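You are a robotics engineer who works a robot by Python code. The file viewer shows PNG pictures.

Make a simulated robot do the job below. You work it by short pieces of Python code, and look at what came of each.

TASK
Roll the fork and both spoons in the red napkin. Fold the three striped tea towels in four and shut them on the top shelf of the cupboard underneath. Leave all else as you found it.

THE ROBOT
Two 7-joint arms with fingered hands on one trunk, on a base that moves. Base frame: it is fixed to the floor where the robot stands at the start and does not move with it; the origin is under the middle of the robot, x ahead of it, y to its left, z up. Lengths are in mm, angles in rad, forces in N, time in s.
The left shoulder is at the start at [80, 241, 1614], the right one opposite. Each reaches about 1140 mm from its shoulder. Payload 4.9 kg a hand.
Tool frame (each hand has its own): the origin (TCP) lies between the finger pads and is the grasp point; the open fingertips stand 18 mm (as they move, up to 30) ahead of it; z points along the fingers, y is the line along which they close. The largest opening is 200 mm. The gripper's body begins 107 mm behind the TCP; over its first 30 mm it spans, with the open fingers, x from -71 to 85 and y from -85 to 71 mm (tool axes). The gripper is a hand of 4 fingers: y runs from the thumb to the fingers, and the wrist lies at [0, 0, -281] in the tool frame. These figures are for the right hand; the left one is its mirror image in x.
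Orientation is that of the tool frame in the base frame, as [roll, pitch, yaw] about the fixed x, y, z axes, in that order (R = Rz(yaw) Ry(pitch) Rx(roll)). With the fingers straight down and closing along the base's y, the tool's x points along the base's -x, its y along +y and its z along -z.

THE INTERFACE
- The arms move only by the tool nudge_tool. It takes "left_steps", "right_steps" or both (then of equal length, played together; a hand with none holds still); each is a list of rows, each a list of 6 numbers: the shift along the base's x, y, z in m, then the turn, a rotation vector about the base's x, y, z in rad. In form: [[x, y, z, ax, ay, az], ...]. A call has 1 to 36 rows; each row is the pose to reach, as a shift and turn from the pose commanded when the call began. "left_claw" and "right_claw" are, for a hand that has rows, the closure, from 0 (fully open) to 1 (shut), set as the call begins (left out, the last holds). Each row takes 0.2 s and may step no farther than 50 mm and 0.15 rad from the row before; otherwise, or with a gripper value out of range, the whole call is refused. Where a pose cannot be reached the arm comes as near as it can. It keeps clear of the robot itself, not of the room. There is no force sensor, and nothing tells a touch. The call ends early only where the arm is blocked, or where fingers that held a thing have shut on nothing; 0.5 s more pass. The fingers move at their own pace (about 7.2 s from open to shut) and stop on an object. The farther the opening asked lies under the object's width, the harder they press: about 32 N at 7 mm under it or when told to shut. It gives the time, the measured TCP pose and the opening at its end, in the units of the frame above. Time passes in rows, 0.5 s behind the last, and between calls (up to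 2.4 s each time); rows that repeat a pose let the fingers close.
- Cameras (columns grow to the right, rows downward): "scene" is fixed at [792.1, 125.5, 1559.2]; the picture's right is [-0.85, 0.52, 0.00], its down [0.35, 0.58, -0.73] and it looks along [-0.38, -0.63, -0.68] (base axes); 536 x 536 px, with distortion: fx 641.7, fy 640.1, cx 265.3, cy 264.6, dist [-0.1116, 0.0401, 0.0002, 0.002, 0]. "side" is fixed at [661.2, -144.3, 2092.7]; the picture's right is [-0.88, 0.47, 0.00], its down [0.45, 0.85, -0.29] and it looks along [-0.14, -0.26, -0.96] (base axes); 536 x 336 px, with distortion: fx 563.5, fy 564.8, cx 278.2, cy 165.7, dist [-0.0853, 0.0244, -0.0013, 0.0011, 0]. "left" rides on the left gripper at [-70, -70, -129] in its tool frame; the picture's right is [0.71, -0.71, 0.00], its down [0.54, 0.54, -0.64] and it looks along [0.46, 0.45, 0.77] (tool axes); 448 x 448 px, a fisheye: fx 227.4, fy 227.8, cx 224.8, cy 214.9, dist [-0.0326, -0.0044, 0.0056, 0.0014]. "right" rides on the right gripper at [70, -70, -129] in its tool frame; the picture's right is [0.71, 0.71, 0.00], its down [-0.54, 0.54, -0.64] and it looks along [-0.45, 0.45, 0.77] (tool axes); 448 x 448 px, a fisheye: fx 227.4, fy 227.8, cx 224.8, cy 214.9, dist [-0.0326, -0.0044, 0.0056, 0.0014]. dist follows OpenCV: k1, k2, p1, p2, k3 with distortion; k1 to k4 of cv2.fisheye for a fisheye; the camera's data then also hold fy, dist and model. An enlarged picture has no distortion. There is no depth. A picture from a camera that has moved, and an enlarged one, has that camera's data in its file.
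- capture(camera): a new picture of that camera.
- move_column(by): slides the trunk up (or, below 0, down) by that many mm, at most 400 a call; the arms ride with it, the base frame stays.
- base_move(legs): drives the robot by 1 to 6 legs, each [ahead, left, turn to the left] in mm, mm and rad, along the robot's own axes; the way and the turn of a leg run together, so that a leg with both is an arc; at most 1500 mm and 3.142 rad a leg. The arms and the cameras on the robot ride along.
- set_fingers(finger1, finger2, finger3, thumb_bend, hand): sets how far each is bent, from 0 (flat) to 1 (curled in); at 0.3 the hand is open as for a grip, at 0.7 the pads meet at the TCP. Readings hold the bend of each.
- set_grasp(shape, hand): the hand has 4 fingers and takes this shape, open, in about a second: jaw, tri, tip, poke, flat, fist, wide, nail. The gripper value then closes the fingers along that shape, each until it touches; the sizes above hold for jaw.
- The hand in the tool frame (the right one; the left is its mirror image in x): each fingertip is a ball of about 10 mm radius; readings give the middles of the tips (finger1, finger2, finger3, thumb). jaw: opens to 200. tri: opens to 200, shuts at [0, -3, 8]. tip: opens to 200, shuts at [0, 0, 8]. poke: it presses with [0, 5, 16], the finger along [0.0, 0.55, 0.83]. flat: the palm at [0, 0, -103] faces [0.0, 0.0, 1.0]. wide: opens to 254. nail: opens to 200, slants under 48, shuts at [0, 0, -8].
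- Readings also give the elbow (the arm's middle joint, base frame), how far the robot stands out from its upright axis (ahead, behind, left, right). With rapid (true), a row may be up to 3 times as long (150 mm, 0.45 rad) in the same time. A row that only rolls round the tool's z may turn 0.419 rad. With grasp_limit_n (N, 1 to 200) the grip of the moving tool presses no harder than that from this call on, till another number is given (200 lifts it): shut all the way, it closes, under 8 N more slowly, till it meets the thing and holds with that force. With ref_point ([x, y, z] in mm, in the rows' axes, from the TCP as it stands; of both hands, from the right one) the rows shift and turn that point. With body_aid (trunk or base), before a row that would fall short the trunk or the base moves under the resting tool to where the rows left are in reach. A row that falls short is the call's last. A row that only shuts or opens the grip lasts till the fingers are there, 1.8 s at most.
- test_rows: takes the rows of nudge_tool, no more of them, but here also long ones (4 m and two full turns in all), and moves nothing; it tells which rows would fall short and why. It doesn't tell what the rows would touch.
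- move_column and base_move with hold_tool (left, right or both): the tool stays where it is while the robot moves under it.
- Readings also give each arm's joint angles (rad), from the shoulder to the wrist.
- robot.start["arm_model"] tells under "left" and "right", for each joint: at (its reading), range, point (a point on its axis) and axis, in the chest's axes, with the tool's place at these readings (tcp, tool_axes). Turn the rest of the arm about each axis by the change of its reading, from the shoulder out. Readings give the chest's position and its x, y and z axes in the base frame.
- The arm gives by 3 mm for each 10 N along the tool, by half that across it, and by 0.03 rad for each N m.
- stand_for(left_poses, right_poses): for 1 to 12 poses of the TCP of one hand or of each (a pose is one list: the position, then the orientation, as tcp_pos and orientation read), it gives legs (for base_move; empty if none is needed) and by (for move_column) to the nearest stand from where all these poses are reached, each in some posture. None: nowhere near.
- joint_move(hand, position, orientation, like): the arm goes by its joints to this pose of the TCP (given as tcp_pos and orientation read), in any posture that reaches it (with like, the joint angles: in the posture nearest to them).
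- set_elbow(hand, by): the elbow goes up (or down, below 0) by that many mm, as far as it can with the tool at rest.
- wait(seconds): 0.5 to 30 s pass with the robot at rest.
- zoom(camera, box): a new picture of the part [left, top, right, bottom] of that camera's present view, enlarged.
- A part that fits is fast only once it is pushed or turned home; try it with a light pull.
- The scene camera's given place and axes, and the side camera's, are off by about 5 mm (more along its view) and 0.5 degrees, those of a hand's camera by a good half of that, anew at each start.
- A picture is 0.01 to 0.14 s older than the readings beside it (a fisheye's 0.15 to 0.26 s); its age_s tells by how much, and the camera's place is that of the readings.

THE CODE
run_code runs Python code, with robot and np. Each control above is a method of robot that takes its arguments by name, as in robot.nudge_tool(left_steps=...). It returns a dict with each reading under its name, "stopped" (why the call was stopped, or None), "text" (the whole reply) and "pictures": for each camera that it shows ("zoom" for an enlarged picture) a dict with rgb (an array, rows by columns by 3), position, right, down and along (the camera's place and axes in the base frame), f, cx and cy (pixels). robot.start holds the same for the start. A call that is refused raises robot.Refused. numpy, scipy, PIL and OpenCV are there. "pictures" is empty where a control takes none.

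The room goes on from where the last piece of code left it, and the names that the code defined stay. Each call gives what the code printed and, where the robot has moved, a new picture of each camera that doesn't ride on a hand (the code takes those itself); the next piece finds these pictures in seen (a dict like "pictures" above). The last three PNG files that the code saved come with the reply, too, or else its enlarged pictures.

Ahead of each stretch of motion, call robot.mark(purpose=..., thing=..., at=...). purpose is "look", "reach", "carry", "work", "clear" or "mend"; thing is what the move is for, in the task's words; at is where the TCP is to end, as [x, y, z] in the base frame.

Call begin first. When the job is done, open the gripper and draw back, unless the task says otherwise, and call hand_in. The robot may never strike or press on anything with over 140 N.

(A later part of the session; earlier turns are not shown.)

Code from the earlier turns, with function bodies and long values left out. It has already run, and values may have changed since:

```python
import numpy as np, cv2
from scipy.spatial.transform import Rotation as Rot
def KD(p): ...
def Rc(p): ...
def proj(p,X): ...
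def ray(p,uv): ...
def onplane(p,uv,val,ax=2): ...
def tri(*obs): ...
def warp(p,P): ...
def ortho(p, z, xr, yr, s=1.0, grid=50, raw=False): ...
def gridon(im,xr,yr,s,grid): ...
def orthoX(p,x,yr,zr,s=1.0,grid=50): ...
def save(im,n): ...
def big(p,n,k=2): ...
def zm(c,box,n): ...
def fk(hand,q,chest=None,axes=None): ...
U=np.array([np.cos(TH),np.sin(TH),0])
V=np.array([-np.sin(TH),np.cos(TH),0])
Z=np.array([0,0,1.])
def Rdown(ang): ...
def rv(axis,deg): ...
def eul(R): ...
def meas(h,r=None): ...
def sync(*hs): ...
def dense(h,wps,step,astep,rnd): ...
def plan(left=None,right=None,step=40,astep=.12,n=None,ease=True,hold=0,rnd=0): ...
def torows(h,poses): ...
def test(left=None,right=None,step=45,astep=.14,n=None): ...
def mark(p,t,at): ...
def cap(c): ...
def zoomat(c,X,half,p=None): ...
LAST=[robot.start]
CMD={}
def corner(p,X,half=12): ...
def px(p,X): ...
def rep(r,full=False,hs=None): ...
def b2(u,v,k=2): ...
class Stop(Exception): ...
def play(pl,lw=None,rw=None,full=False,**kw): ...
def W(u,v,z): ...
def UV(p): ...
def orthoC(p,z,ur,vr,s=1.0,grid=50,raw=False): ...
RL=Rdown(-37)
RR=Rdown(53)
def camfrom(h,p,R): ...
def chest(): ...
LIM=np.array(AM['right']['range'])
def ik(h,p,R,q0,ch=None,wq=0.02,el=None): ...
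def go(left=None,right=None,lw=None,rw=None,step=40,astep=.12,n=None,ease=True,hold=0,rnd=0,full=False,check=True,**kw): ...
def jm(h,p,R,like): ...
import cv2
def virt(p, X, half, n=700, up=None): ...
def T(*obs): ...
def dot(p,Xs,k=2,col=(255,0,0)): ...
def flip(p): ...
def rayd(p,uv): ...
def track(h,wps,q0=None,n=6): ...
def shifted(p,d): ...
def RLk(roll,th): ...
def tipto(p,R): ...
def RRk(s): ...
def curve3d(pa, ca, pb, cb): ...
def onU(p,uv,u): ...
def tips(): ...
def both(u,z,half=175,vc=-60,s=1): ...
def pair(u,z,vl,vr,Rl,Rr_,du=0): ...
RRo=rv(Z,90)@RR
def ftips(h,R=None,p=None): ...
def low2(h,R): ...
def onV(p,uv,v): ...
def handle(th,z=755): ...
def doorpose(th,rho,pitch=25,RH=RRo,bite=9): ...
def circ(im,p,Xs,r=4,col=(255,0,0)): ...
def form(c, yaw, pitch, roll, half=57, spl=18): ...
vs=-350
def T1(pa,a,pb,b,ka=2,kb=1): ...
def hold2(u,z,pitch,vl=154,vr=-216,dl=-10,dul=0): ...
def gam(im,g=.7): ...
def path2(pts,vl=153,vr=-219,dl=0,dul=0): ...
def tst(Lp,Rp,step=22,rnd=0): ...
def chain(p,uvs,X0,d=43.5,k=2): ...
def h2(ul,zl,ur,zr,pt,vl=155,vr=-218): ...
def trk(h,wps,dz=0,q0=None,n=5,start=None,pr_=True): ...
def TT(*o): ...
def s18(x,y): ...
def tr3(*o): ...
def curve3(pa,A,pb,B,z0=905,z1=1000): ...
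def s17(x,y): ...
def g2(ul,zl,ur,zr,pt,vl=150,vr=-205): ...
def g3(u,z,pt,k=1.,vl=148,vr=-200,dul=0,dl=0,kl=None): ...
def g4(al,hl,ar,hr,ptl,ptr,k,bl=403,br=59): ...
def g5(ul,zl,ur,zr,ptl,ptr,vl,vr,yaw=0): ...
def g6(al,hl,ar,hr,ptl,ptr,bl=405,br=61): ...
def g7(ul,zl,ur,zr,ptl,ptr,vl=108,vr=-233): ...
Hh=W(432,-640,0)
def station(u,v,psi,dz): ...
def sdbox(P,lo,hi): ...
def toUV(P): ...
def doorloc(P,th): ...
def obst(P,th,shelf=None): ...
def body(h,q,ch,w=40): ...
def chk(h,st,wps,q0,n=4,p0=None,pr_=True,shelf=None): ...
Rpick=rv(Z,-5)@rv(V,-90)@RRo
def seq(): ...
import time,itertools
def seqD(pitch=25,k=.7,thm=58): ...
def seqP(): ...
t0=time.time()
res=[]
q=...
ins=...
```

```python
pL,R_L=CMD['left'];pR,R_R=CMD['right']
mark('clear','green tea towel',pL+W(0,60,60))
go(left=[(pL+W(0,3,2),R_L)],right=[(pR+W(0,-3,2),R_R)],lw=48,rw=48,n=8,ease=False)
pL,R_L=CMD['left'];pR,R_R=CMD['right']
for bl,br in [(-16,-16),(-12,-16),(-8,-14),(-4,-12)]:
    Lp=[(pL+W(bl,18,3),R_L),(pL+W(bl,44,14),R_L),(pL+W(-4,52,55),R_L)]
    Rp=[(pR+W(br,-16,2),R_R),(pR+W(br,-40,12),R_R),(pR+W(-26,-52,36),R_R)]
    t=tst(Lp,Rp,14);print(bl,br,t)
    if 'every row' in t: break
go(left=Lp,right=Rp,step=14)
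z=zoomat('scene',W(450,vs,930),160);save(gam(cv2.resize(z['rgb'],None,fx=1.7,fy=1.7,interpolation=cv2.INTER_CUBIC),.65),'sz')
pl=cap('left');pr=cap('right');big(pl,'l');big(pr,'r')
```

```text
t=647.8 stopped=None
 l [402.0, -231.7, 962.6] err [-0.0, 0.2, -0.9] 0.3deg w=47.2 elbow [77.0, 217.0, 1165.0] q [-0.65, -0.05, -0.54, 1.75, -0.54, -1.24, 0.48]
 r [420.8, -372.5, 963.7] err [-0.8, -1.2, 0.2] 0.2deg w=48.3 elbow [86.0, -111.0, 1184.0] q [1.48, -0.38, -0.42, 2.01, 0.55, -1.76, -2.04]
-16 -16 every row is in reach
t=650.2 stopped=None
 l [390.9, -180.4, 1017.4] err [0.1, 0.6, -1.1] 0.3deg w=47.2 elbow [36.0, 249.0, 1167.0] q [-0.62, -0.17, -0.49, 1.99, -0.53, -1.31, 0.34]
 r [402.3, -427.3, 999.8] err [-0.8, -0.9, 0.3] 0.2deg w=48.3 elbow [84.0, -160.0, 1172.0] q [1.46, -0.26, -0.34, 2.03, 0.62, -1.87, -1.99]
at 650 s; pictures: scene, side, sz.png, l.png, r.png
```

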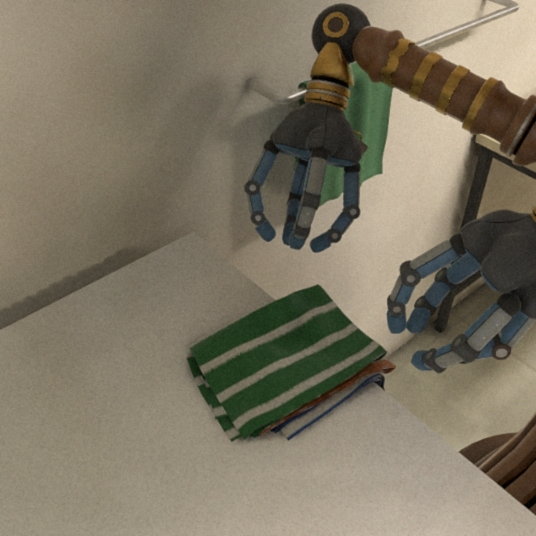

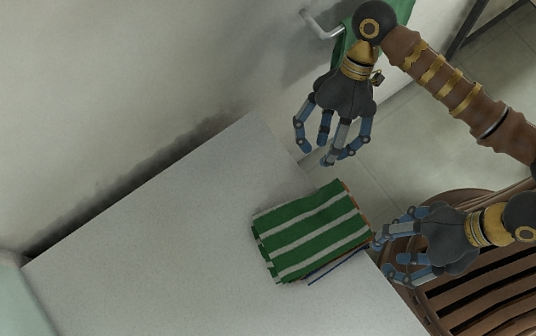

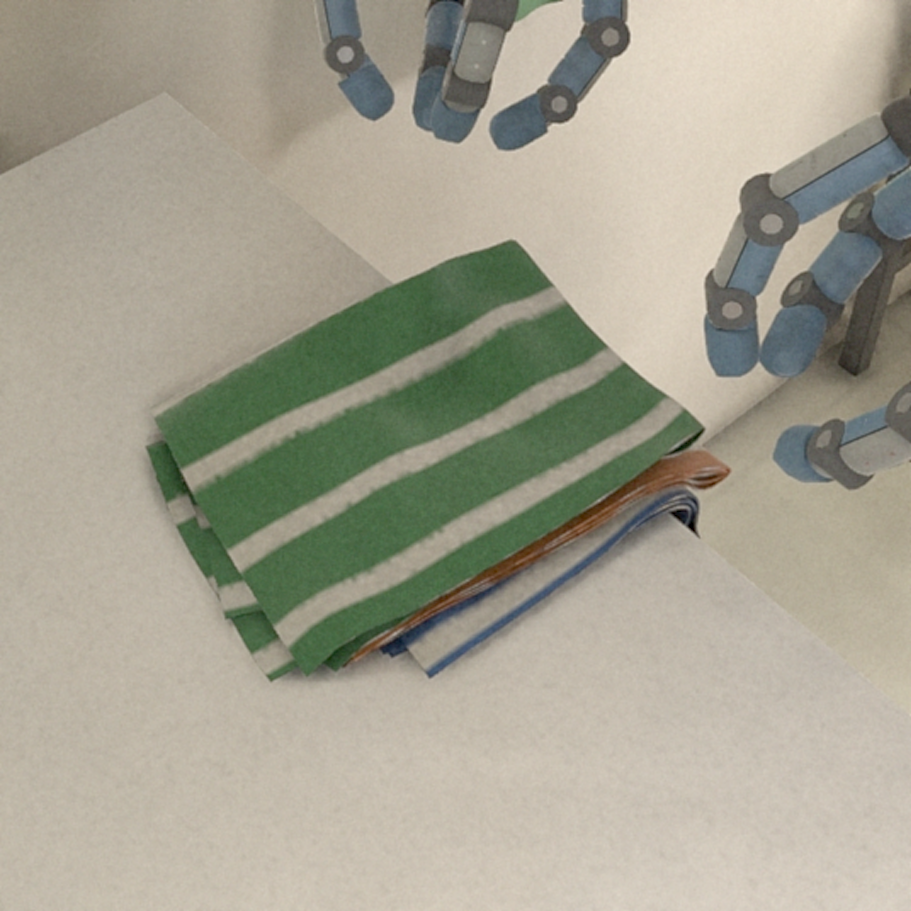

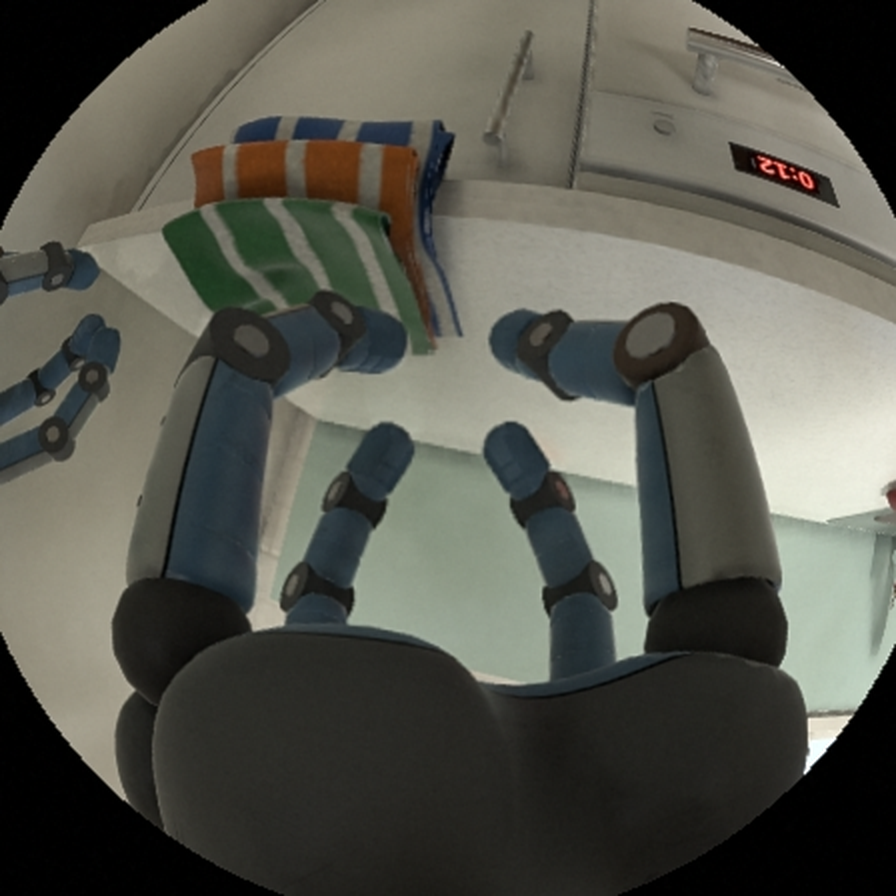

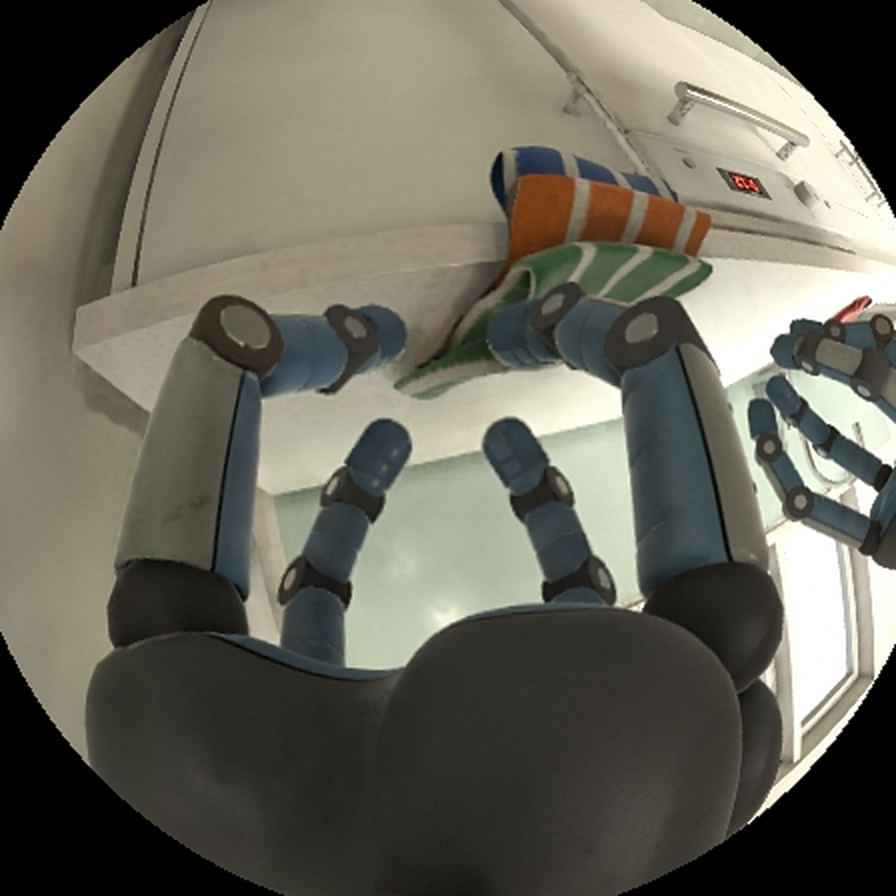

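```python
print(LAST[0]['t'],[UV(t) for t in tips()])
RRl=rv(Z,-90)@RR
def dp(th,rho,pitch=25,bite=9,z=738):
    R=rv(Z,th+rho)@rv(V,-(90-pitch))@RRl;zz=R[:,2]
    return (handle(th,z)+zz*bite/np.hypot(*zz[:2]),R)
pg,Rg=dp(0,0)
Rp=[tipto(W(295,-462,935),rv(V,-48)@rv(U,9)@rv(Z,-28)@RR),tipto(W(268,-375,835),rv(V,-60)@rv(U,2)@rv(Z,-62)@RR),(pg-Rg[:,2]*105+W(0,-14,0),Rg),(pg-Rg[:,2]*70,Rg)]
st0=station(-3,0,-8,0)
chk('right',st0,[(p,R,0,44) for p,R in Rp]+[(pg,Rg,0,44)]+[(*dp(th,-.72*th),th,0) for th in (20,40,55,64)],LAST[0]['right_joint angles'],n=5,p0=CMD['right'])
Rst=rv(Z,-6)@RL
Lp=[(W(400,-255,1020),rv(V,-24)@rv(U,-12)@RL),(W(440,-320,1000),rv(V,-10)@rv(U,-4)@Rst),(W(458,-362,975),Rst),(W(458,-362,958),Rst)]
trk('left',Lp)
print(tst(Lp,Rp,30))
```

```text
650.2 [array([ 368., -237., 1010.]), array([ 346., -475.,  991.])]
0 [ 287 -464  942] th 0 q [ 1.63 -0.44 -0.2   1.94  0.74 -1.7  -1.92] e0/0 el [  83  -98 1192] trunk:-81 rtowel:47 rail:57
1 [ 258 -375  840] th 0 q [ 1.81 -0.56 -0.05  1.63  0.91 -1.6  -1.86] e0/0 el [ 123  -59 1213] trunk:-73 top:114 rtowel:151
2 [ 298 -272  778] th 0 q [ 1.87 -0.62 -0.02  1.37  0.97 -1.51 -1.68] e0/0 el [ 142  -40 1227] trunk:-63 dish:74 top:94
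3 [ 330 -258  763] th 0 q [ 1.87 -0.63 -0.07  1.31  0.98 -1.42 -1.7 ] e0/0 el [ 144  -40 1228] trunk:-62 dish:41 top:70
4 [ 393 -258  734] th 0 q [ 1.87 -0.58 -0.22  1.15  1.04 -1.25 -1.72] e0/0 el [ 142  -60 1217] trunk:-55 dish:-10 door:35
5 [ 265 -297  734] th 20 q [ 1.74 -0.45  0.02  1.15  0.98 -1.5  -1.72] e0/0 el [  91  -98 1193] trunk:-76 door:31 dish:126
6 [ 158 -376  734] th 40 q [ 1.68 -0.2   0.25  1.    0.82 -1.71 -1.78] e0/0 el [  47 -195 1168] trunk:-10 door:21 rtowel:149
7 [ 100 -458  734] th 55 q [ 1.74  0.07  0.35  0.73  0.58 -1.78 -1.88] e0/0 el [  10 -309 1171] door:14 rtowel:69 trunk:79
8 [  76 -513  734] th 64 q [ 1.87  0.34  0.37  0.31  0.37 -1.67 -1.99] e0/0 el [ -48 -410 1206] door:9 rtowel:20 wall:65
l [ 400. -255. 1020.] [-0.59  0.05 -0.47  1.88 -0.28 -1.56  0.32] 0.0 0.0 [ 116.  196. 1169.]
l [ 440. -320. 1000.] [-0.64  0.37 -0.42  1.49  0.01 -1.7   0.29] 0.0 0.0 [ 227.  113. 1211.]
l [ 458. -362.  975.] [-0.7   0.58 -0.36  1.11  0.19 -1.66  0.27] 0.0 0.0 [ 280.   55. 1260.]
l [ 458. -362.  958.] [-0.71  0.58 -0.36  1.07  0.19 -1.62  0.27] 0.0 0.0 [ 280.   54. 1260.]
every row is in reach
at 650 s; pictures: scene, side
```

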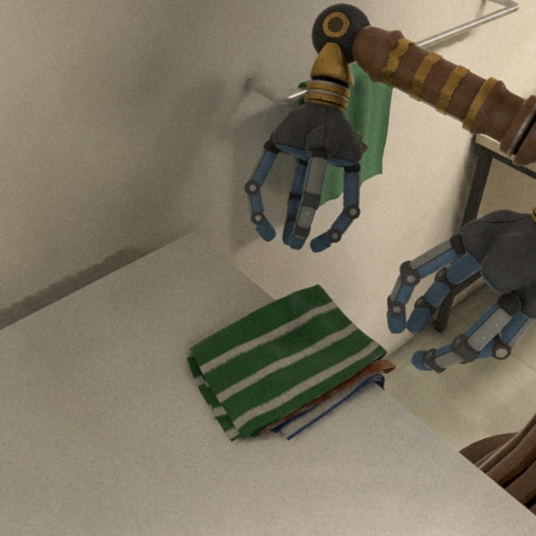

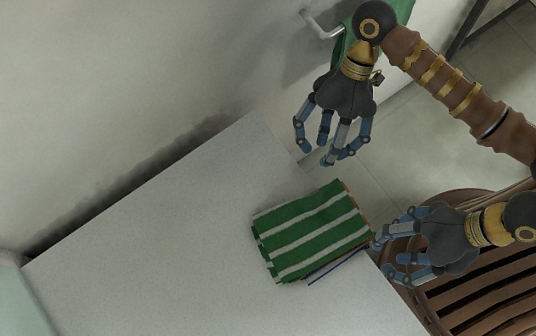

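```python
ch0=st0[0];qn=np.array(LAST[0]['right_joint angles'])
def jsim(h,qa,qb,th=0,w=48,n=10):
    for s in np.linspace(0,1,n+1):
        q=qa+(qb-qa)*s;P,r_,pts=body(h,q,ch0,w);t,Rt,_,_=fk(h,q,*ch0)
        tp=np.array([t+Rt@np.r_[np.array(d)*(w/2+10),8] for d in ([1,0],[0,1],[-1,0],[0,-1])]);P=np.vstack([P,tp]);r_=np.r_[r_,[10]*4]
        o=obst(P,th);o['stack']=sdbox(toUV(P),[322,-440,858],[580,-270,945]);o['handle']=sdbox(toUV(P),[377,-265,672],[423,-251,838])
        m=sorted({k:float((v-r_).min()) for k,v in o.items()}.items(),key=lambda x:x[1])[:3]
        print(round(s,1),UV(t).round().astype(int),'z',(Rt[:,2]@np.array([U,V,Z]).T).round(2),'el',UV(pts[3]).round().astype(int),'wr',UV(pts[5]).round().astype(int),' '.join('%s:%d'%x for x in m))
for RH,q7 in ((RRl,1.0),(RR,-.55)):
    Rt_=rv(V,-65)@RH
    for tp in (W(270,-300,790),W(230,-400,880)):
        qb,e,ea,_=ik('right',tp,Rt_,np.array([0.1,-.66,0.1,1.45,-.25,.3,q7]),ch=ch0);print(UV(tp),qb.round(2),e);jsim('right',qn,qb,n=6)
```

```text
[ 270. -300.  790.] [-0.13 -0.71  0.12  1.41 -0.29  0.45  1.08] 0.0030529122646955893
0.0 [ 337 -476 1003] z [ 0.56  0.31 -0.77] el [  60 -168 1172] wr [ 180 -562 1218] stack:34 rail:39 rtowel:47
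0.2 [ 371 -460  914] z [ 0.52  0.15 -0.84] el [  29 -136 1179] wr [ 225 -500 1150] stack:-23 top:-11 door:44
0.3 [ 372 -438  838] z [ 0.47 -0.04 -0.88] el [ -18 -118 1188] wr [ 240 -427 1085] stack:-32 top:-13 door:7
0.5 [ 356 -416  788] z [ 0.48 -0.21 -0.85] el [ -73 -119 1199] wr [ 220 -356 1026] stack:-45 top:-6 door:17
0.7 [ 335 -391  767] z [ 0.59 -0.31 -0.74] el [-130 -141 1213] wr [ 168 -303  975] stack:-4 top:23 handle:45
0.8 [ 311 -353  771] z [ 0.77 -0.25 -0.59] el [-180 -185 1230] wr [  95 -282  935] stack:4 handle:52 top:65
1.0 [ 270 -300  790] z [ 0.91 -0.   -0.42] el [-217 -249 1248] wr [  16 -300  909] stack:50 handle:80 dish:95
[ 230. -400.  880.] [-0.34 -0.93  0.3   1.67 -0.22  0.39  1.22] 0.007425873424989811
0.0 [ 337 -476 1003] z [ 0.56  0.31 -0.77] el [  60 -168 1172] wr [ 180 -562 1218] stack:34 rail:39 rtowel:47
0.2 [ 364 -442  922] z [ 0.52  0.16 -0.84] el [  19 -122 1183] wr [ 217 -486 1157] stack:-41 top:-4 door:54
0.3 [ 347 -412  853] z [ 0.47 -0.02 -0.88] el [ -45  -98 1199] wr [ 214 -407 1101] stack:-32 top:0 door:32
0.5 [ 307 -401  813] z [ 0.47 -0.2  -0.86] el [-122 -106 1221] wr [ 174 -344 1054] stack:-34 top:25 door:69
0.7 [ 270 -405  808] z [ 0.58 -0.32 -0.75] el [-197 -150 1247] wr [ 107 -316 1019] stack:22 top:82 handle:100
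0.8 [ 246 -409  835] z [ 0.76 -0.27 -0.59] el [-255 -226 1279] wr [  32 -335 1000] stack:44 top:105 handle:141
1.0 [ 230 -400  880] z [ 0.91 -0.   -0.42] el [-282 -326 1316] wr [ -24 -400  999] stack:64 top:124 rtowel:145
[ 270. -300.  790.] [-0.13 -0.71  0.12  1.41 -0.3   0.45 -0.49] 0.002959904326932856
0.0 [ 337 -476 1003] z [ 0.56  0.31 -0.77] el [  60 -168 1172] wr [ 180 -562 1218] stack:34 rail:39 rtowel:47
0.2 [ 370 -460  914] z [ 0.52  0.14 -0.84] el [  29 -136 1179] wr [ 225 -501 1150] stack:-19 top:-7 door:44
0.3 [ 371 -438  838] z [ 0.47 -0.04 -0.88] el [ -17 -118 1188] wr [ 239 -427 1085] stack:-51 top:-18 door:11
0.5 [ 355 -418  788] z [ 0.48 -0.22 -0.85] el [ -73 -118 1199] wr [ 220 -357 1026] stack:-45 top:6 door:16
0.7 [ 335 -392  767] z [ 0.59 -0.32 -0.74] el [-130 -141 1213] wr [ 168 -304  975] stack:-8 top:33 door:45
0.8 [ 311 -354  771] z [ 0.77 -0.26 -0.59] el [-180 -185 1230] wr [  95 -282  935] stack:11 handle:51 top:59
1.0 [ 270 -300  790] z [ 0.91 -0.   -0.42] el [-217 -248 1248] wr [  16 -300  909] stack:50 handle:80 dish:95
[ 230. -400.  880.] [-0.34 -0.93  0.3   1.67 -0.23  0.39 -0.34] 0.007340726102625109
0.0 [ 337 -476 1003] z [ 0.56  0.31 -0.77] el [  60 -168 1172] wr [ 180 -562 1218] stack:34 rail:39 rtowel:47
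0.2 [ 363 -442  921] z [ 0.52  0.16 -0.84] el [  19 -122 1183] wr [ 217 -486 1157] stack:-37 top:0 door:54
0.3 [ 346 -413  853] z [ 0.47 -0.02 -0.88] el [ -45  -98 1199] wr [ 214 -407 1101] stack:-36 top:-2 door:35
0.5 [ 306 -402  813] z [ 0.47 -0.21 -0.86] el [-122 -106 1220] wr [ 174 -345 1054] stack:-33 top:22 door:63
0.7 [ 269 -407  809] z [ 0.58 -0.32 -0.75] el [-197 -149 1247] wr [ 107 -317 1019] stack:8 top:68 door:109
0.8 [ 247 -410  835] z [ 0.76 -0.27 -0.59] el [-254 -225 1279] wr [  32 -335 1000] stack:39 top:101 door:139
1.0 [ 230 -400  880] z [ 0.91 -0.   -0.42] el [-282 -325 1315] wr [ -24 -400  999] stack:64 top:124 rtowel:145
at 650 s; pictures: none, as the robot has not moved
```

```python
def follow(h,wps,q,p0,ch,n=6):
    q=np.array(q)
    for p,R in wps:
        for s in np.linspace(0,1,n+1)[1:]:
            Rs=Rot.from_rotvec(s*Rot.from_matrix(R@p0[1].T).as_rotvec()).as_matrix()@p0[1]
            q,e,ea,_=ik(h,p0[0]+(p-p0[0])*s,Rs,q,ch=ch)
        p0=(p,R)
    return q,e
tgt=(pg-Rg[:,2]*130+W(0,-10,0),Rg)
qb,e,ea,_=ik('right',*tgt,np.array([0.0,-.66,0.0,1.45,-.25,.3,1.0]),ch=ch0);print(UV(tgt[0]),qb.round(2))
for sp in [(W(225,-450,890),rv(V,-42)@rv(U,10)@rv(Z,-20)@RR),(W(215,-420,820),rv(V,-45)@rv(U,5)@rv(Z,-20)@RR)]:
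    qa,e=follow('right',[sp],qn,CMD['right'],ch0);print('spot',UV(sp[0]),qa.round(2),e);jsim('right',qa,qb,n=6)
```

```text
[ 275.2 -268.   788.7] [-0.07 -0.71  0.05  1.42 -0.26  0.44  1.01]
spot [ 225. -450.  890.] [ 1.6  -0.44 -0.08  1.87  0.66 -1.7  -2.16] 0.0008342193013294916
0.0 [ 225 -450  890] z [ 0.66  0.17 -0.73] el [  74  -97 1191] wr [  40 -499 1095] rtowel:55 stack:60 rail:65
0.2 [ 236 -436  812] z [ 0.5   0.08 -0.86] el [  29  -76 1198] wr [  96 -459 1054] stack:32 rtowel:82 top:92
0.3 [ 234 -427  757] z [ 0.37 -0.08 -0.92] el [ -26  -70 1206] wr [ 129 -405 1016] stack:36 top:95 rtowel:113
0.5 [ 238 -420  732] z [ 0.37 -0.26 -0.89] el [ -83  -83 1215] wr [ 134 -348  982] stack:54 top:108 door:128
0.7 [ 257 -401  734] z [ 0.51 -0.36 -0.78] el [-138 -115 1225] wr [ 113 -300  952] stack:47 top:103 handle:103
0.8 [ 279 -351  755] z [ 0.74 -0.29 -0.61] el [-184 -165 1236] wr [  72 -270  927] stack:37 handle:79 dish:96
1.0 [ 275 -268  789] z [ 0.91 -0.   -0.42] el [-214 -231 1247] wr [  21 -268  907] stack:48 dish:72 handle:74
spot [ 215. -420.  820.] [ 1.62 -0.49 -0.02  1.7   0.74 -1.52 -2.37] 0.0018344432479796141
0.0 [ 215 -420  820] z [ 0.7   0.09 -0.7 ] el [  78  -76 1199] wr [  17 -444 1018] stack:73 rtowel:103 rail:131
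0.2 [ 206 -400  752] z [ 0.5   0.05 -0.86] el [  28  -59 1206] wr [  65 -414  994] stack:68 rtowel:123 top:129
0.3 [ 193 -397  710] z [ 0.36 -0.09 -0.93] el [ -30  -58 1213] wr [  93 -372  971] stack:95 rtowel:146 top:153
0.5 [ 196 -404  699] z [ 0.34 -0.27 -0.9 ] el [ -89  -74 1220] wr [  99 -328  951] stack:97 top:159 handle:162
0.7 [ 224 -397  714] z [ 0.49 -0.37 -0.79] el [-143 -110 1229] wr [  86 -292  934] stack:83 handle:131 top:140
0.8 [ 262 -353  746] z [ 0.73 -0.3  -0.62] el [-187 -164 1238] wr [  57 -270  919] stack:55 handle:96 dish:109
1.0 [ 275 -268  789] z [ 0.91 -0.   -0.42] el [-214 -231 1247] wr [  21 -268  907] stack:48 dish:72 handle:74
at 650 s; pictures: none, as the robot has not moved
```

```python
Rps=rv(Z,-6)@rv(V,-9)@RR
R1=[(W(390,-430,1012),rv(V,-26)@rv(U,9)@RR),(W(445,-372,992),rv(Z,-6)@rv(V,-14)@RR),(W(456,-364,962),Rps)]
R2=[(W(456,-364,940),Rps),(W(496,-368,940),Rps),(W(500,-366,975),rv(Z,-4)@rv(V,-14)@RR)]
for var in (0,1):
    if var==0: R3=[tipto(W(440,-300,1005),rv(V,-35)@rv(Z,-15)@RR),tipto(W(335,-280,985),rv(V,-55)@rv(Z,-45)@RR),tipto(W(290,-270,880),rv(V,-65)@rv(Z,-75)@RR),(pg-Rg[:,2]*110,Rg),(pg,Rg)]
    else: R3=[tipto(W(500,-290,1010),rv(V,-45)@rv(U,-8)@rv(Z,-15)@RR),tipto(W(400,-270,1000),rv(V,-72)@rv(Z,-45)@RR),tipto(W(310,-268,930),rv(V,-72)@rv(Z,-75)@RR),(pg-Rg[:,2]*110,Rg),(pg,Rg)]
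    print('var',var);chk('right',st0,[(p,R,0,50) for p,R in R1+R2+R3],qn,n=6,p0=CMD['right'])
```

```text
var 0
0 [ 390 -430 1012] th 0 q [ 1.34 -0.34 -0.52  2.17  0.3  -1.75 -1.74] e0/0 el [  54 -128 1181] trunk:-71 top:109 rail:122
1 [ 445 -372  992] th 0 q [ 1.24 -0.34 -0.82  2.11 -0.12 -1.66 -1.32] e0/0 el [  51 -122 1182] trunk:-78 top:98 door:144
2 [ 456 -364  962] th 0 q [ 1.25 -0.27 -0.9   1.99 -0.14 -1.68 -1.23] e0/0 el [  60 -150 1176] trunk:-49 top:73 door:117
3 [ 456 -364  940] th 0 q [ 1.25 -0.28 -0.89  1.95 -0.14 -1.63 -1.24] e0/0 el [  59 -146 1176] trunk:-53 top:51 door:96
4 [ 496 -368  940] th 0 q [ 1.27 -0.14 -1.02  1.86 -0.07 -1.64 -1.09] e0/0 el [  73 -203 1168] trunk:4 top:51 door:94
5 [ 500 -366  975] th 0 q [ 1.26 -0.19 -0.97  1.97 -0.07 -1.63 -1.18] e0/0 el [  68 -179 1170] trunk:-19 top:81 door:124
6 [ 434 -300 1014] th 0 q [ 1.14 -0.69 -0.56  2.27  0.13 -1.27 -1.43] e0/0 el [  -9    4 1245] trunk:-204 top:92 dish:147
7 [ 326 -280  991] th 0 q [ 1.14 -0.93 -0.1   2.2   0.94 -1.1  -1.61] e0/0 el [ -48   75 1312] trunk:-187 top:127 dish:149
8 [ 280 -270  885] th 0 q [ 1.21 -0.81  0.05  1.76  1.33 -1.2  -1.57] e0/0 el [ -21   41 1274] trunk:-203 top:112 dish:113
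9 [ 293 -258  780] th 0 q [ 1.27 -0.65  0.02  1.38  1.37 -1.16 -1.54] e0/0 el [   6  -13 1232] trunk:-196 dish:76 top:96
10 [ 393 -258  734] th 0 q [ 1.39 -0.52 -0.23  1.15  1.41 -0.99 -1.62] e0/0 el [  46  -60 1205] trunk:-134 dish:-12 door:34
var 1
0 [ 390 -430 1012] th 0 q [ 1.34 -0.34 -0.52  2.17  0.3  -1.75 -1.74] e0/0 el [  54 -128 1181] trunk:-71 top:109 rail:122
1 [ 445 -372  992] th 0 q [ 1.24 -0.34 -0.82  2.11 -0.12 -1.66 -1.32] e0/0 el [  51 -122 1182] trunk:-78 top:98 door:144
2 [ 456 -364  962] th 0 q [ 1.25 -0.27 -0.9   1.99 -0.14 -1.68 -1.23] e0/0 el [  60 -150 1176] trunk:-49 top:73 door:117
3 [ 456 -364  940] th 0 q [ 1.25 -0.28 -0.89  1.95 -0.14 -1.63 -1.24] e0/0 el [  59 -146 1176] trunk:-53 top:51 door:96
4 [ 496 -368  940] th 0 q [ 1.27 -0.14 -1.02  1.86 -0.07 -1.64 -1.09] e0/0 el [  73 -203 1168] trunk:4 top:51 door:94
5 [ 500 -366  975] th 0 q [ 1.26 -0.19 -0.97  1.97 -0.07 -1.63 -1.18] e0/0 el [  68 -179 1170] trunk:-19 top:81 door:124
6 [ 492 -288 1018] th 0 q [ 1.06 -0.7  -0.62  2.18  0.08 -0.91 -1.33] e0/0 el [ -28    8 1250] trunk:-185 top:83 door:126
7 [ 390 -270 1003] th 0 q [ 0.8  -0.83 -0.11  2.01  1.41 -0.78 -1.79] e0/0 el [-129    0 1280] trunk:-116 top:54 dish:93
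8 [ 300 -268  933] th 0 q [ 0.81 -0.85  0.05  1.82  1.65 -0.94 -1.56] e0/0 el [-136    3 1286] trunk:-106 dish:117 top:120
9 [ 293 -258  780] th 0 q [ 0.85 -0.65  0.02  1.38  1.67 -0.89 -1.53] e0/0 el [ -87  -47 1233] trunk:-116 dish:76 top:96
10 [ 393 -258  734] th 0 q [ 0.97 -0.47 -0.2   1.15  1.73 -0.77 -1.62] e0/0 el [ -23  -93 1197] trunk:-117 dish:-12 door:34
at 650 s; pictures: none, as the robot has not moved
```

```python
above=(W(456,-366,995),rv(Z,-6)@rv(V,-14)@RR)
for q1 in (0.5,0.2,-0.1):
    qb,e,ea,_=ik('right',*above,np.array([q1,-.15,0.35-q1,2.1,0.1,-1.7,-1.1]),ch=ch0,wq=.02);print(q1,qb.round(2),round(e,1))
    if q1==0.2:
        jsim('right',qn,qb,n=6);qkeep=qb
R3=[tipto(W(440,-320,1005),rv(V,-35)@rv(Z,-15)@RR),tipto(W(335,-295,985),rv(V,-55)@rv(Z,-45)@RR),tipto(W(290,-275,880),rv(V,-65)@rv(Z,-75)@RR),(pg-Rg[:,2]*110,Rg),(pg,Rg)]
chk('right',st0,[(p,R,0,50) for p,R in R2+R3]+[(*dp(th,-.72*th),th,0) for th in (20,40,55,64)],qkeep,n=6,p0=above)
```

```text
0.5 [ 0.44 -0.19 -0.23  2.1   0.02 -1.68 -1.04] 0.0
0.2 [ 0.13 -0.18  0.04  2.1   0.06 -1.68 -0.97] 0.0
0.0 [ 337 -476 1003] z [ 0.56  0.31 -0.77] el [  60 -168 1172] wr [ 180 -562 1218] stack:34 rail:39 rtowel:47
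0.2 [ 351 -458  991] z [ 0.46  0.3  -0.84] el [  42 -173 1171] wr [ 222 -543 1225] stack:24 top:61 rail:66
0.3 [ 366 -442  983] z [ 0.37  0.27 -0.89] el [  26 -183 1170] wr [ 263 -517 1233] stack:16 top:49 rail:94
0.5 [ 383 -426  979] z [ 0.29  0.21 -0.93] el [  14 -195 1169] wr [ 301 -486 1241] stack:6 top:41 door:96
0.7 [ 404 -410  980] z [ 0.25  0.14 -0.96] el [   7 -210 1168] wr [ 335 -449 1249] stack:7 top:41 door:93
0.8 [ 429 -391  985] z [ 0.23  0.06 -0.97] el [   4 -224 1167] wr [ 365 -407 1258] stack:15 top:49 door:93
1.0 [ 456 -366  995] z [ 0.24 -0.03 -0.97] el [   5 -238 1167] wr [ 388 -359 1267] stack:26 top:60 door:103
-0.1 [-0.18 -0.19  0.31  2.1   0.1  -1.67 -0.91] 0.0
0 [ 456 -364  940] th 0 q [ 0.12 -0.15  0.03  1.95  0.04 -1.64 -0.97] e0/0 el [  18 -241 1166] trunk:30 top:51 door:96
1 [ 496 -368  940] th 0 q [ 0.11 -0.06  0.03  1.86  0.03 -1.64 -0.95] e0/0 el [  56 -251 1165] trunk:43 top:51 door:94
2 [ 500 -366  975] th 0 q [ 0.12 -0.1   0.03  1.97  0.06 -1.63 -0.99] e0/0 el [  42 -247 1165] trunk:38 top:81 door:124
3 [ 434 -320 1014] th 0 q [ 0.17 -0.49 -0.    2.26  0.19 -1.2  -0.85] e0/0 el [-120 -194 1199] trunk:7 top:92 door:147
4 [ 326 -295  991] th 0 q [ 0.18 -0.89  0.07  2.19  0.77 -0.48 -0.87] e0/0 el [-263 -149 1301] trunk:26 top:127 dish:150
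5 [ 280 -275  885] th 0 q [-0.62 -0.89  0.03  1.76  1.12  0.44 -0.32] e0/0 el [-239 -395 1299] trunk:59 top:112 dish:114
6 [ 293 -258  780] th 0 q [-0.78 -0.68  0.01  1.38  1.09  0.65  0.1 ] e0/0 el [-153 -396 1240] trunk:53 dish:76 top:96
7 [ 393 -258  734] th 0 q [-0.91 -0.46  0.18  1.15  1.04  0.59  0.19] e0/0 el [ -68 -366 1196] dish:-12 door:34 sideL:52
8 [ 265 -297  734] th 20 q [-0.99 -0.65  0.06  1.15  0.96  0.76  0.36] e0/0 el [-112 -427 1234] door:31 trunk:76 dish:126
9 [ 158 -376  734] th 40 q [-1.09 -0.77 -0.02  1.    0.87  0.98  0.58] e0/0 el [-119 -474 1264] door:21 rail:104 trunk:129
10 [ 100 -458  734] th 55 q [-1.16 -0.76 -0.07  0.73  0.81  1.19  0.78] e0/0 el [-103 -484 1263] door:14 rail:60 rtowel:69
11 [  76 -513  734] th 64 q [-1.19 -0.64 -0.1   0.31  0.77  1.4   0.98] e0/0 el [ -74 -446 1230] door:9 rtowel:20 rail:54
at 650 s; pictures: none, as the robot has not moved
```

```python
import inspect
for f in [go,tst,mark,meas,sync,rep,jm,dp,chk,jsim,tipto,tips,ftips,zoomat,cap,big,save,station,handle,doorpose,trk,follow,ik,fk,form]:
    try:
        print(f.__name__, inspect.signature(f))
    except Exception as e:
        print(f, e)
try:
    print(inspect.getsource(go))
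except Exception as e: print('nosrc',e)
print(CMD)
print(np.round(RR,3)); print(np.round(RRl,3)); print(np.round(Rps,3))
print(above, qkeep)
s=cap('scene'); save(big(s,'scene_now') if False else s['rgb'],'scene_now')
```

```text
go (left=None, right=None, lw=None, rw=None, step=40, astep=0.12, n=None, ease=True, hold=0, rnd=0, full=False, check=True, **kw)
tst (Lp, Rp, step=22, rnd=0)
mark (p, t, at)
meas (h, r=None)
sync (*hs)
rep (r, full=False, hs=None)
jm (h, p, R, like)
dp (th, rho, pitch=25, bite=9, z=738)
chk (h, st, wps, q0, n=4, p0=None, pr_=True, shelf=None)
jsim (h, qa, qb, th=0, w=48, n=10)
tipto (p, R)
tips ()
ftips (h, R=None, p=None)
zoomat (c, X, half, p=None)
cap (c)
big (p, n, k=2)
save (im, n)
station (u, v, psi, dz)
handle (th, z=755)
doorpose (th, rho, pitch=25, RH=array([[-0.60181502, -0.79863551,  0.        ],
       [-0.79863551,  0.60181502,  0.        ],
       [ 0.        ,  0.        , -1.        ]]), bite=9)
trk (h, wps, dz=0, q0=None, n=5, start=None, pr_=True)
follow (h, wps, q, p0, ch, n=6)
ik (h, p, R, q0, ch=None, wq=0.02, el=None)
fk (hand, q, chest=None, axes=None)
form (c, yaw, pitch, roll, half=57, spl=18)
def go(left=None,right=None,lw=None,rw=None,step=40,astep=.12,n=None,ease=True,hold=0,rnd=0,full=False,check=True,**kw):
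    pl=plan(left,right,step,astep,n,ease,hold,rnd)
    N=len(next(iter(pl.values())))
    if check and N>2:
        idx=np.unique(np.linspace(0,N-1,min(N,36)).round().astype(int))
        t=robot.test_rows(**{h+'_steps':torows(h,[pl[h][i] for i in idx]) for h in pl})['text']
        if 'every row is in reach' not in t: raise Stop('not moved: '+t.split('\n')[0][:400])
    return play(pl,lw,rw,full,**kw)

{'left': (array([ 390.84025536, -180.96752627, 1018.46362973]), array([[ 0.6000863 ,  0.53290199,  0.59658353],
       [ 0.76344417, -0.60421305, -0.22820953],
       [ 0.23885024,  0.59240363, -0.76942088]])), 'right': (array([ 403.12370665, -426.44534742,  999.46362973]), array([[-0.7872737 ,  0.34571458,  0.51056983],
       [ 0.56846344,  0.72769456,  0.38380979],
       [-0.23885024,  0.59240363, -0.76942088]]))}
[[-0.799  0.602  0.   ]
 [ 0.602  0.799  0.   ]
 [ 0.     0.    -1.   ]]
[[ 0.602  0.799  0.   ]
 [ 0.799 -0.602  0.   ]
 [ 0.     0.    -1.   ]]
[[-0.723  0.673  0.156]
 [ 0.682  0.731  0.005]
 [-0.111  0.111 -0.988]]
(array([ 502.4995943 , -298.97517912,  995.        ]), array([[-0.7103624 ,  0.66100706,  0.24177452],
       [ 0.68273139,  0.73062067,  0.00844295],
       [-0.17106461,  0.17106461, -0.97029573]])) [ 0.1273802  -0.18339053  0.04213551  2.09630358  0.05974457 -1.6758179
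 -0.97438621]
at 650 s; pictures: scene_now.png
```

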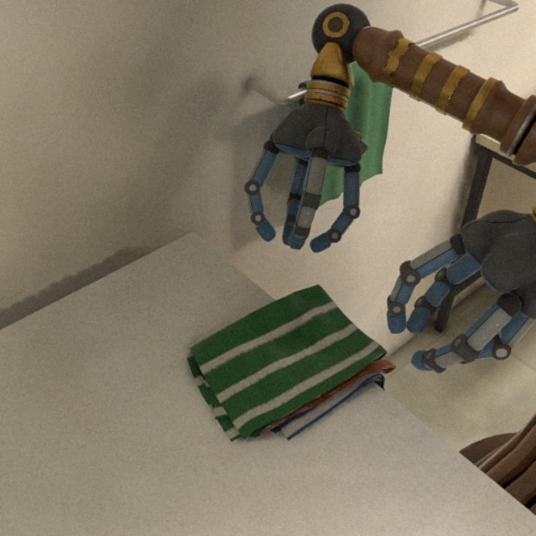

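```python
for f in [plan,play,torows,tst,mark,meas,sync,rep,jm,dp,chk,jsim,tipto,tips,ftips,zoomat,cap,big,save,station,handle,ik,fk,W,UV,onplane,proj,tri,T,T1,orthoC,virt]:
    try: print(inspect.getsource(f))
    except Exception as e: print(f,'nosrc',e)
s2=cap('side'); big(s2,'side_now')
```

```text
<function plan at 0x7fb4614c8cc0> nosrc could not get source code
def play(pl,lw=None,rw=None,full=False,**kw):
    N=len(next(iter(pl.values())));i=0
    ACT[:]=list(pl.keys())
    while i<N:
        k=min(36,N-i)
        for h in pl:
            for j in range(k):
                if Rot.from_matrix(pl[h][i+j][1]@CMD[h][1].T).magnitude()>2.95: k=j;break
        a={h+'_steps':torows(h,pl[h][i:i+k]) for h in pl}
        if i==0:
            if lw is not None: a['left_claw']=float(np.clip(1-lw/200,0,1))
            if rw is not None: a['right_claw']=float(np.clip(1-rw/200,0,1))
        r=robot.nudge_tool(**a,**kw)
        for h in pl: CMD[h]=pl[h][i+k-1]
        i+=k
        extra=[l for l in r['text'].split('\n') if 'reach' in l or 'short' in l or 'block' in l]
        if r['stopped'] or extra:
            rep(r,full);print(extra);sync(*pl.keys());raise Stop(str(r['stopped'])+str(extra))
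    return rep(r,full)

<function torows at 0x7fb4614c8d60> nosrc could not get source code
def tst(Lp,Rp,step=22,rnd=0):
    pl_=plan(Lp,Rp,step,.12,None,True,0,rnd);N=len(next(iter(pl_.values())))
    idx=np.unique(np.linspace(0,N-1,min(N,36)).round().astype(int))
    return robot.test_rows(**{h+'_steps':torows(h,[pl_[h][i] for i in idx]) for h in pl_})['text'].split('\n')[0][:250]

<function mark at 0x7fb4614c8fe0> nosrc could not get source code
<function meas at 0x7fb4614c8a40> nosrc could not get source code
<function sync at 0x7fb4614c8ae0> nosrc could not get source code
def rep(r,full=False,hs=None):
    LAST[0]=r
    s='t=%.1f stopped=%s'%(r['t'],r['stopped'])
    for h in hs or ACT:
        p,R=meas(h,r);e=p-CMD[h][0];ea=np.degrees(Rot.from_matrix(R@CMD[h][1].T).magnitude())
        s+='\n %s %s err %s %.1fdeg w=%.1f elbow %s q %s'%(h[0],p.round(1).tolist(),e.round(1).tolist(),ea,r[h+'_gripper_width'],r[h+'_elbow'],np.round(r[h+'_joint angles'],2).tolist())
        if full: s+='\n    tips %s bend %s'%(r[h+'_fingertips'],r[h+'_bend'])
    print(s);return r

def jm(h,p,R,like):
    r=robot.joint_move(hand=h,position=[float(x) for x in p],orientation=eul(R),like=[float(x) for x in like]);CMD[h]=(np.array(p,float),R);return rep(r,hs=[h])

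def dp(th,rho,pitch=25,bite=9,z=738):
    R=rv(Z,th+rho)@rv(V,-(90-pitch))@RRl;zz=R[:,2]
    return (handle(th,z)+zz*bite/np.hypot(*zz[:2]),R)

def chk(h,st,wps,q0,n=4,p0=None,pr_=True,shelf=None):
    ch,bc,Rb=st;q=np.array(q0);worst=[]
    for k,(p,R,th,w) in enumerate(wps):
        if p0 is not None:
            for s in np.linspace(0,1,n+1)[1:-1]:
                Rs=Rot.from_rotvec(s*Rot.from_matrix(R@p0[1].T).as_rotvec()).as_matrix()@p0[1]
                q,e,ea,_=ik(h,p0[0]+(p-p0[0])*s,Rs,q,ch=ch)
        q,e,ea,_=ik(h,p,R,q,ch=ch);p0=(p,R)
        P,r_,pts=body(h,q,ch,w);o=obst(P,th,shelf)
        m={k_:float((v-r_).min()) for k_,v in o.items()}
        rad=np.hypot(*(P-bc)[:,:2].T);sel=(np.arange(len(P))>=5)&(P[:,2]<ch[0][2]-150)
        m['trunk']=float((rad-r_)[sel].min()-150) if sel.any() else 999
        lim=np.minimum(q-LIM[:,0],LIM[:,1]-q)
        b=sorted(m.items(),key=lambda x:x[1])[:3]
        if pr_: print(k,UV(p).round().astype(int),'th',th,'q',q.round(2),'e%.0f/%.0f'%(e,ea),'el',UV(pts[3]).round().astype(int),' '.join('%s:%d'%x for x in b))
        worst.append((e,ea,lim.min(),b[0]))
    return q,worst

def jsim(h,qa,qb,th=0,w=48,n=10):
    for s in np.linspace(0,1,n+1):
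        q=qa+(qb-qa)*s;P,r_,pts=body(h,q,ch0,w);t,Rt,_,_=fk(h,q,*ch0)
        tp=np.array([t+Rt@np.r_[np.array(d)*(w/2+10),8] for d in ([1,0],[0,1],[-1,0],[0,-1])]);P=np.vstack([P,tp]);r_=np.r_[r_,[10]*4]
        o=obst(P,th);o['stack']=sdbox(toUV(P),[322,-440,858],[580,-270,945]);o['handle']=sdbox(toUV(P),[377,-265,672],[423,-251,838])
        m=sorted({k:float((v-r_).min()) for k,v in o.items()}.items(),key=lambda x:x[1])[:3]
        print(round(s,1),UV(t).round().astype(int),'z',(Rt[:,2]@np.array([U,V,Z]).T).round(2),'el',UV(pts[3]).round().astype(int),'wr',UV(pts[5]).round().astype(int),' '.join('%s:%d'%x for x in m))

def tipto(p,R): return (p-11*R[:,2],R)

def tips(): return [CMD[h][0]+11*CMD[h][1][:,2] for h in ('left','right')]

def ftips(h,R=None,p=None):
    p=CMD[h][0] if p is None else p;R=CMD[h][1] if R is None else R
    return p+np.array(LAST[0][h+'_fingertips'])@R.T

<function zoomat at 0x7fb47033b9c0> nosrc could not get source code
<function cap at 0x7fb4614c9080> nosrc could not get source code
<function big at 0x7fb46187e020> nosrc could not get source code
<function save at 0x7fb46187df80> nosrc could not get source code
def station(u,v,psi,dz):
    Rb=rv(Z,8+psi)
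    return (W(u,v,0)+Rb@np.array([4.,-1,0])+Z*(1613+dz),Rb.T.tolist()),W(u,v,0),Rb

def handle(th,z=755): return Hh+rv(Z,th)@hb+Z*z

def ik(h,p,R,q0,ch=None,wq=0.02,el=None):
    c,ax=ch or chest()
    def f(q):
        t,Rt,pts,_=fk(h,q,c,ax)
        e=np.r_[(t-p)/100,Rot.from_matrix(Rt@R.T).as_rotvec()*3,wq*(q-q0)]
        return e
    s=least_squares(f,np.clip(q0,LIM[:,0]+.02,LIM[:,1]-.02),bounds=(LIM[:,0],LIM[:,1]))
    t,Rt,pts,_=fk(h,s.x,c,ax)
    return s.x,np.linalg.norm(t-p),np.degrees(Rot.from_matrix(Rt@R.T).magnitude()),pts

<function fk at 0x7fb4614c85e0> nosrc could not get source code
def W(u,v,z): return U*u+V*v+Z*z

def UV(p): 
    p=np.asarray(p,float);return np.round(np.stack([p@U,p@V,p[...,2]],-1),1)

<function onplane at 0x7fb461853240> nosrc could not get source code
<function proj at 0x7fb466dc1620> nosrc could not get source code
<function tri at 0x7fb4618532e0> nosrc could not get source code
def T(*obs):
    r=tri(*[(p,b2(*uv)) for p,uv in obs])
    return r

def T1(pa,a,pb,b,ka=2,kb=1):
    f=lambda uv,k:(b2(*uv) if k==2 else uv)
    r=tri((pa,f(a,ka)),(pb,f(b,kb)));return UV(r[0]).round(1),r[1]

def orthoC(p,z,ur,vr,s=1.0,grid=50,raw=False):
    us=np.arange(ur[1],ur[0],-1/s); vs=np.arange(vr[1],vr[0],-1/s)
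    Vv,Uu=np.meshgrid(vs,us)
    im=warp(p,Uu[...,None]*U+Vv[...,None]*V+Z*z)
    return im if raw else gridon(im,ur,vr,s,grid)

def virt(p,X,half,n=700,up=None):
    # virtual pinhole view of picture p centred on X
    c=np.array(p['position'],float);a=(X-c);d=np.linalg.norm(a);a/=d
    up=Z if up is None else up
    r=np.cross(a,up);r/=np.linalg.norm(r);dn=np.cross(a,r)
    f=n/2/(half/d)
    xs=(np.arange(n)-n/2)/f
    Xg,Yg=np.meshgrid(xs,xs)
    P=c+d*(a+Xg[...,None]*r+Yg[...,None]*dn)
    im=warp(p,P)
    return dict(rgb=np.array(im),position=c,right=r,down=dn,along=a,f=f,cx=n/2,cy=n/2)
at 650 s; pictures: side_now.png
```

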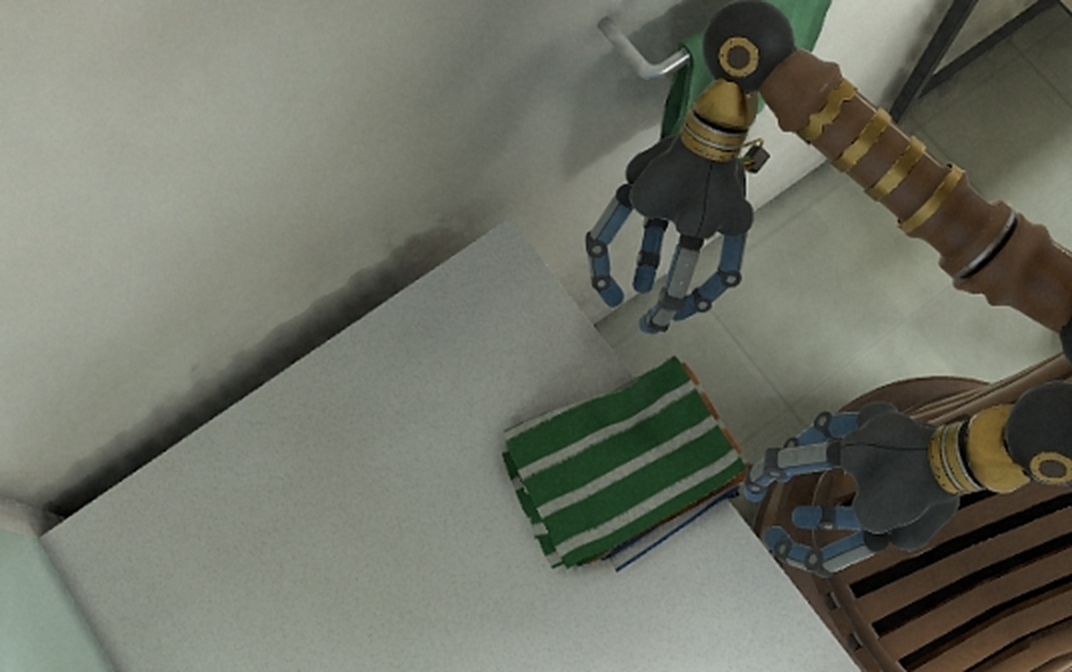

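```python
qr=np.array(LAST[0]['right_joint angles']);ql=np.array(LAST[0]['left_joint angles'])
print(qr,ql)
for (u,v,z,pit) in [(450,-366,1020,-14),(445,-366,1030,-22),(440,-366,1015,-22)]:
    Ra=rv(Z,-6)@rv(V,pit)@RR
    qk,e,ea,_=ik('right',W(u,v,z),Ra,qkeep,ch=ch0)
    print((u,v,z,pit),qk.round(2),e,ea)
    jsim('right',qr,qk)
print([ (UV(p).round(),(R[:,2]@np.array([U,V,Z]).T).round(2)) for p,R in R2])
print([ (UV(p).round(),(R[:,2]@np.array([U,V,Z]).T).round(2)) for p,R in R3])
print(UV(pg),Rg.round(2))
```

```text
[ 1.456 -0.265 -0.339  2.03   0.623 -1.871 -1.988] [-0.625 -0.173 -0.49   1.986 -0.534 -1.307  0.339]
(450, -366, 1020, -14) [ 0.13 -0.18  0.05  2.16  0.06 -1.74 -0.98] 0.001186574474963431 0.0001369383197338882
0.0 [ 337 -476 1003] z [ 0.56  0.31 -0.77] el [  60 -168 1172] wr [ 180 -562 1218] stack:34 rail:39 rtowel:47
0.1 [ 344 -465  997] z [ 0.5   0.31 -0.81] el [  49 -171 1171] wr [ 205 -551 1225] stack:29 rail:54 rtowel:63
0.2 [ 352 -454  994] z [ 0.44  0.3  -0.85] el [  38 -175 1171] wr [ 230 -538 1232] stack:27 top:63 rail:71
0.3 [ 360 -445  991] z [ 0.38  0.28 -0.88] el [  29 -181 1170] wr [ 254 -523 1239] stack:24 top:59 rail:87
0.4 [ 370 -436  990] z [ 0.33  0.25 -0.91] el [  21 -188 1169] wr [ 277 -506 1246] stack:19 top:55 rail:104
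0.5 [ 380 -426  992] z [ 0.29  0.21 -0.93] el [  14 -196 1169] wr [ 299 -486 1253] stack:17 top:54 door:109
0.6 [ 392 -417  994] z [ 0.26  0.17 -0.95] el [  10 -204 1168] wr [ 319 -464 1261] stack:21 top:56 door:109
0.7 [ 405 -407  998] z [ 0.24  0.12 -0.96] el [   6 -213 1168] wr [ 338 -441 1269] stack:26 top:60 door:110
0.8 [ 419 -395 1004] z [ 0.23  0.07 -0.97] el [   5 -222 1167] wr [ 355 -415 1276] stack:33 top:67 door:113
0.9 [ 434 -382 1011] z [ 0.23  0.02 -0.97] el [   5 -230 1167] wr [ 370 -388 1284] stack:41 top:75 door:119
1.0 [ 450 -366 1020] z [ 0.24 -0.03 -0.97] el [   6 -238 1167] wr [ 382 -359 1292] stack:51 top:85 door:128
(445, -366, 1030, -22) [ 0.14 -0.28  0.06  2.23  0.1  -1.58 -0.99] 0.0022015335014252814 0.0006338118388072284
0.0 [ 337 -476 1003] z [ 0.56  0.31 -0.77] el [  60 -168 1172] wr [ 180 -562 1218] stack:34 rail:39 rtowel:47
0.1 [ 346 -464  998] z [ 0.51  0.3  -0.81] el [  48 -166 1172] wr [ 203 -548 1225] stack:30 rail:57 rtowel:65
0.2 [ 356 -453  996] z [ 0.46  0.28 -0.84] el [  36 -167 1172] wr [ 226 -531 1232] stack:28 top:62 rail:75
0.3 [ 364 -442  994] z [ 0.42  0.25 -0.87] el [  24 -169 1172] wr [ 246 -513 1239] stack:24 top:58 rail:92
0.4 [ 374 -432  994] z [ 0.39  0.22 -0.9 ] el [  13 -173 1172] wr [ 265 -494 1246] stack:20 top:56 rail:110
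0.5 [ 384 -422  996] z [ 0.36  0.18 -0.92] el [   2 -178 1172] wr [ 282 -473 1253] stack:20 top:56 door:112
0.6 [ 394 -412  999] z [ 0.34  0.14 -0.93] el [  -8 -185 1172] wr [ 298 -451 1260] stack:24 top:59 door:112
0.7 [ 406 -402 1004] z [ 0.33  0.09 -0.94] el [ -17 -194 1172] wr [ 312 -428 1267] stack:30 top:64 door:114
0.8 [ 418 -392 1011] z [ 0.34  0.05 -0.94] el [ -25 -204 1172] wr [ 323 -405 1275] stack:38 top:72 door:118
0.9 [ 431 -380 1020] z [ 0.35  0.   -0.94] el [ -31 -214 1172] wr [ 333 -380 1282] stack:47 top:81 door:125
1.0 [ 445 -366 1030] z [ 0.37 -0.04 -0.93] el [ -36 -226 1173] wr [ 340 -355 1290] stack:58 top:92 door:135
(440, -366, 1015, -22) [ 0.14 -0.3   0.06  2.21  0.11 -1.54 -1.  ] 0.0024556385479741114 0.0008009813894452392
0.0 [ 337 -476 1003] z [ 0.56  0.31 -0.77] el [  60 -168 1172] wr [ 180 -562 1218] stack:34 rail:39 rtowel:47
0.1 [ 347 -463  997] z [ 0.51  0.3  -0.81] el [  48 -165 1172] wr [ 203 -547 1224] stack:29 rail:57 rtowel:65
0.2 [ 356 -452  993] z [ 0.47  0.28 -0.84] el [  36 -165 1172] wr [ 225 -530 1229] stack:25 top:60 rail:76
0.3 [ 365 -440  990] z [ 0.42  0.25 -0.87] el [  23 -166 1172] wr [ 245 -511 1234] stack:19 top:55 rail:94
0.4 [ 373 -430  988] z [ 0.39  0.22 -0.89] el [  11 -170 1173] wr [ 264 -492 1239] stack:13 top:51 door:109
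0.5 [ 382 -420  988] z [ 0.36  0.18 -0.91] el [  -1 -175 1173] wr [ 280 -471 1245] stack:12 top:49 door:106
0.6 [ 392 -410  990] z [ 0.35  0.14 -0.93] el [ -12 -181 1173] wr [ 295 -449 1251] stack:15 top:50 door:104
0.7 [ 403 -400  994] z [ 0.34  0.09 -0.94] el [ -22 -190 1173] wr [ 308 -426 1257] stack:20 top:54 door:105
0.8 [ 414 -390  999] z [ 0.34  0.05 -0.94] el [ -31 -200 1174] wr [ 319 -403 1263] stack:26 top:60 door:107
0.9 [ 427 -378 1006] z [ 0.35  0.   -0.94] el [ -39 -211 1174] wr [ 328 -379 1269] stack:34 top:68 door:112
1.0 [ 440 -366 1015] z [ 0.37 -0.04 -0.93] el [ -45 -223 1174] wr [ 335 -355 1275] stack:43 top:77 door:120
[(array([ 456., -364.,  940.]), array([ 0.16, -0.02, -0.99])), (array([ 496., -368.,  940.]), array([ 0.16, -0.02, -0.99])), (array([ 500., -366.,  975.]), array([ 0.24, -0.02, -0.97]))]
[(array([ 434., -320., 1014.]), array([ 0.57,  0.  , -0.82])), (array([ 326., -295.,  991.]), array([ 0.82, -0.  , -0.57])), (array([ 280., -275.,  885.]), array([ 0.91,  0.  , -0.42])), (array([ 293., -258.,  780.]), array([ 0.91,  0.  , -0.42])), (array([ 393., -258.,  734.]), array([ 0.91,  0.  , -0.42]))]
[ 393.  -258.   733.8] [[ 0.2   0.39  0.9 ]
 [ 0.74 -0.66  0.13]
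 [ 0.64  0.64 -0.42]]
at 650 s; pictures: none, as the robot has not moved
```

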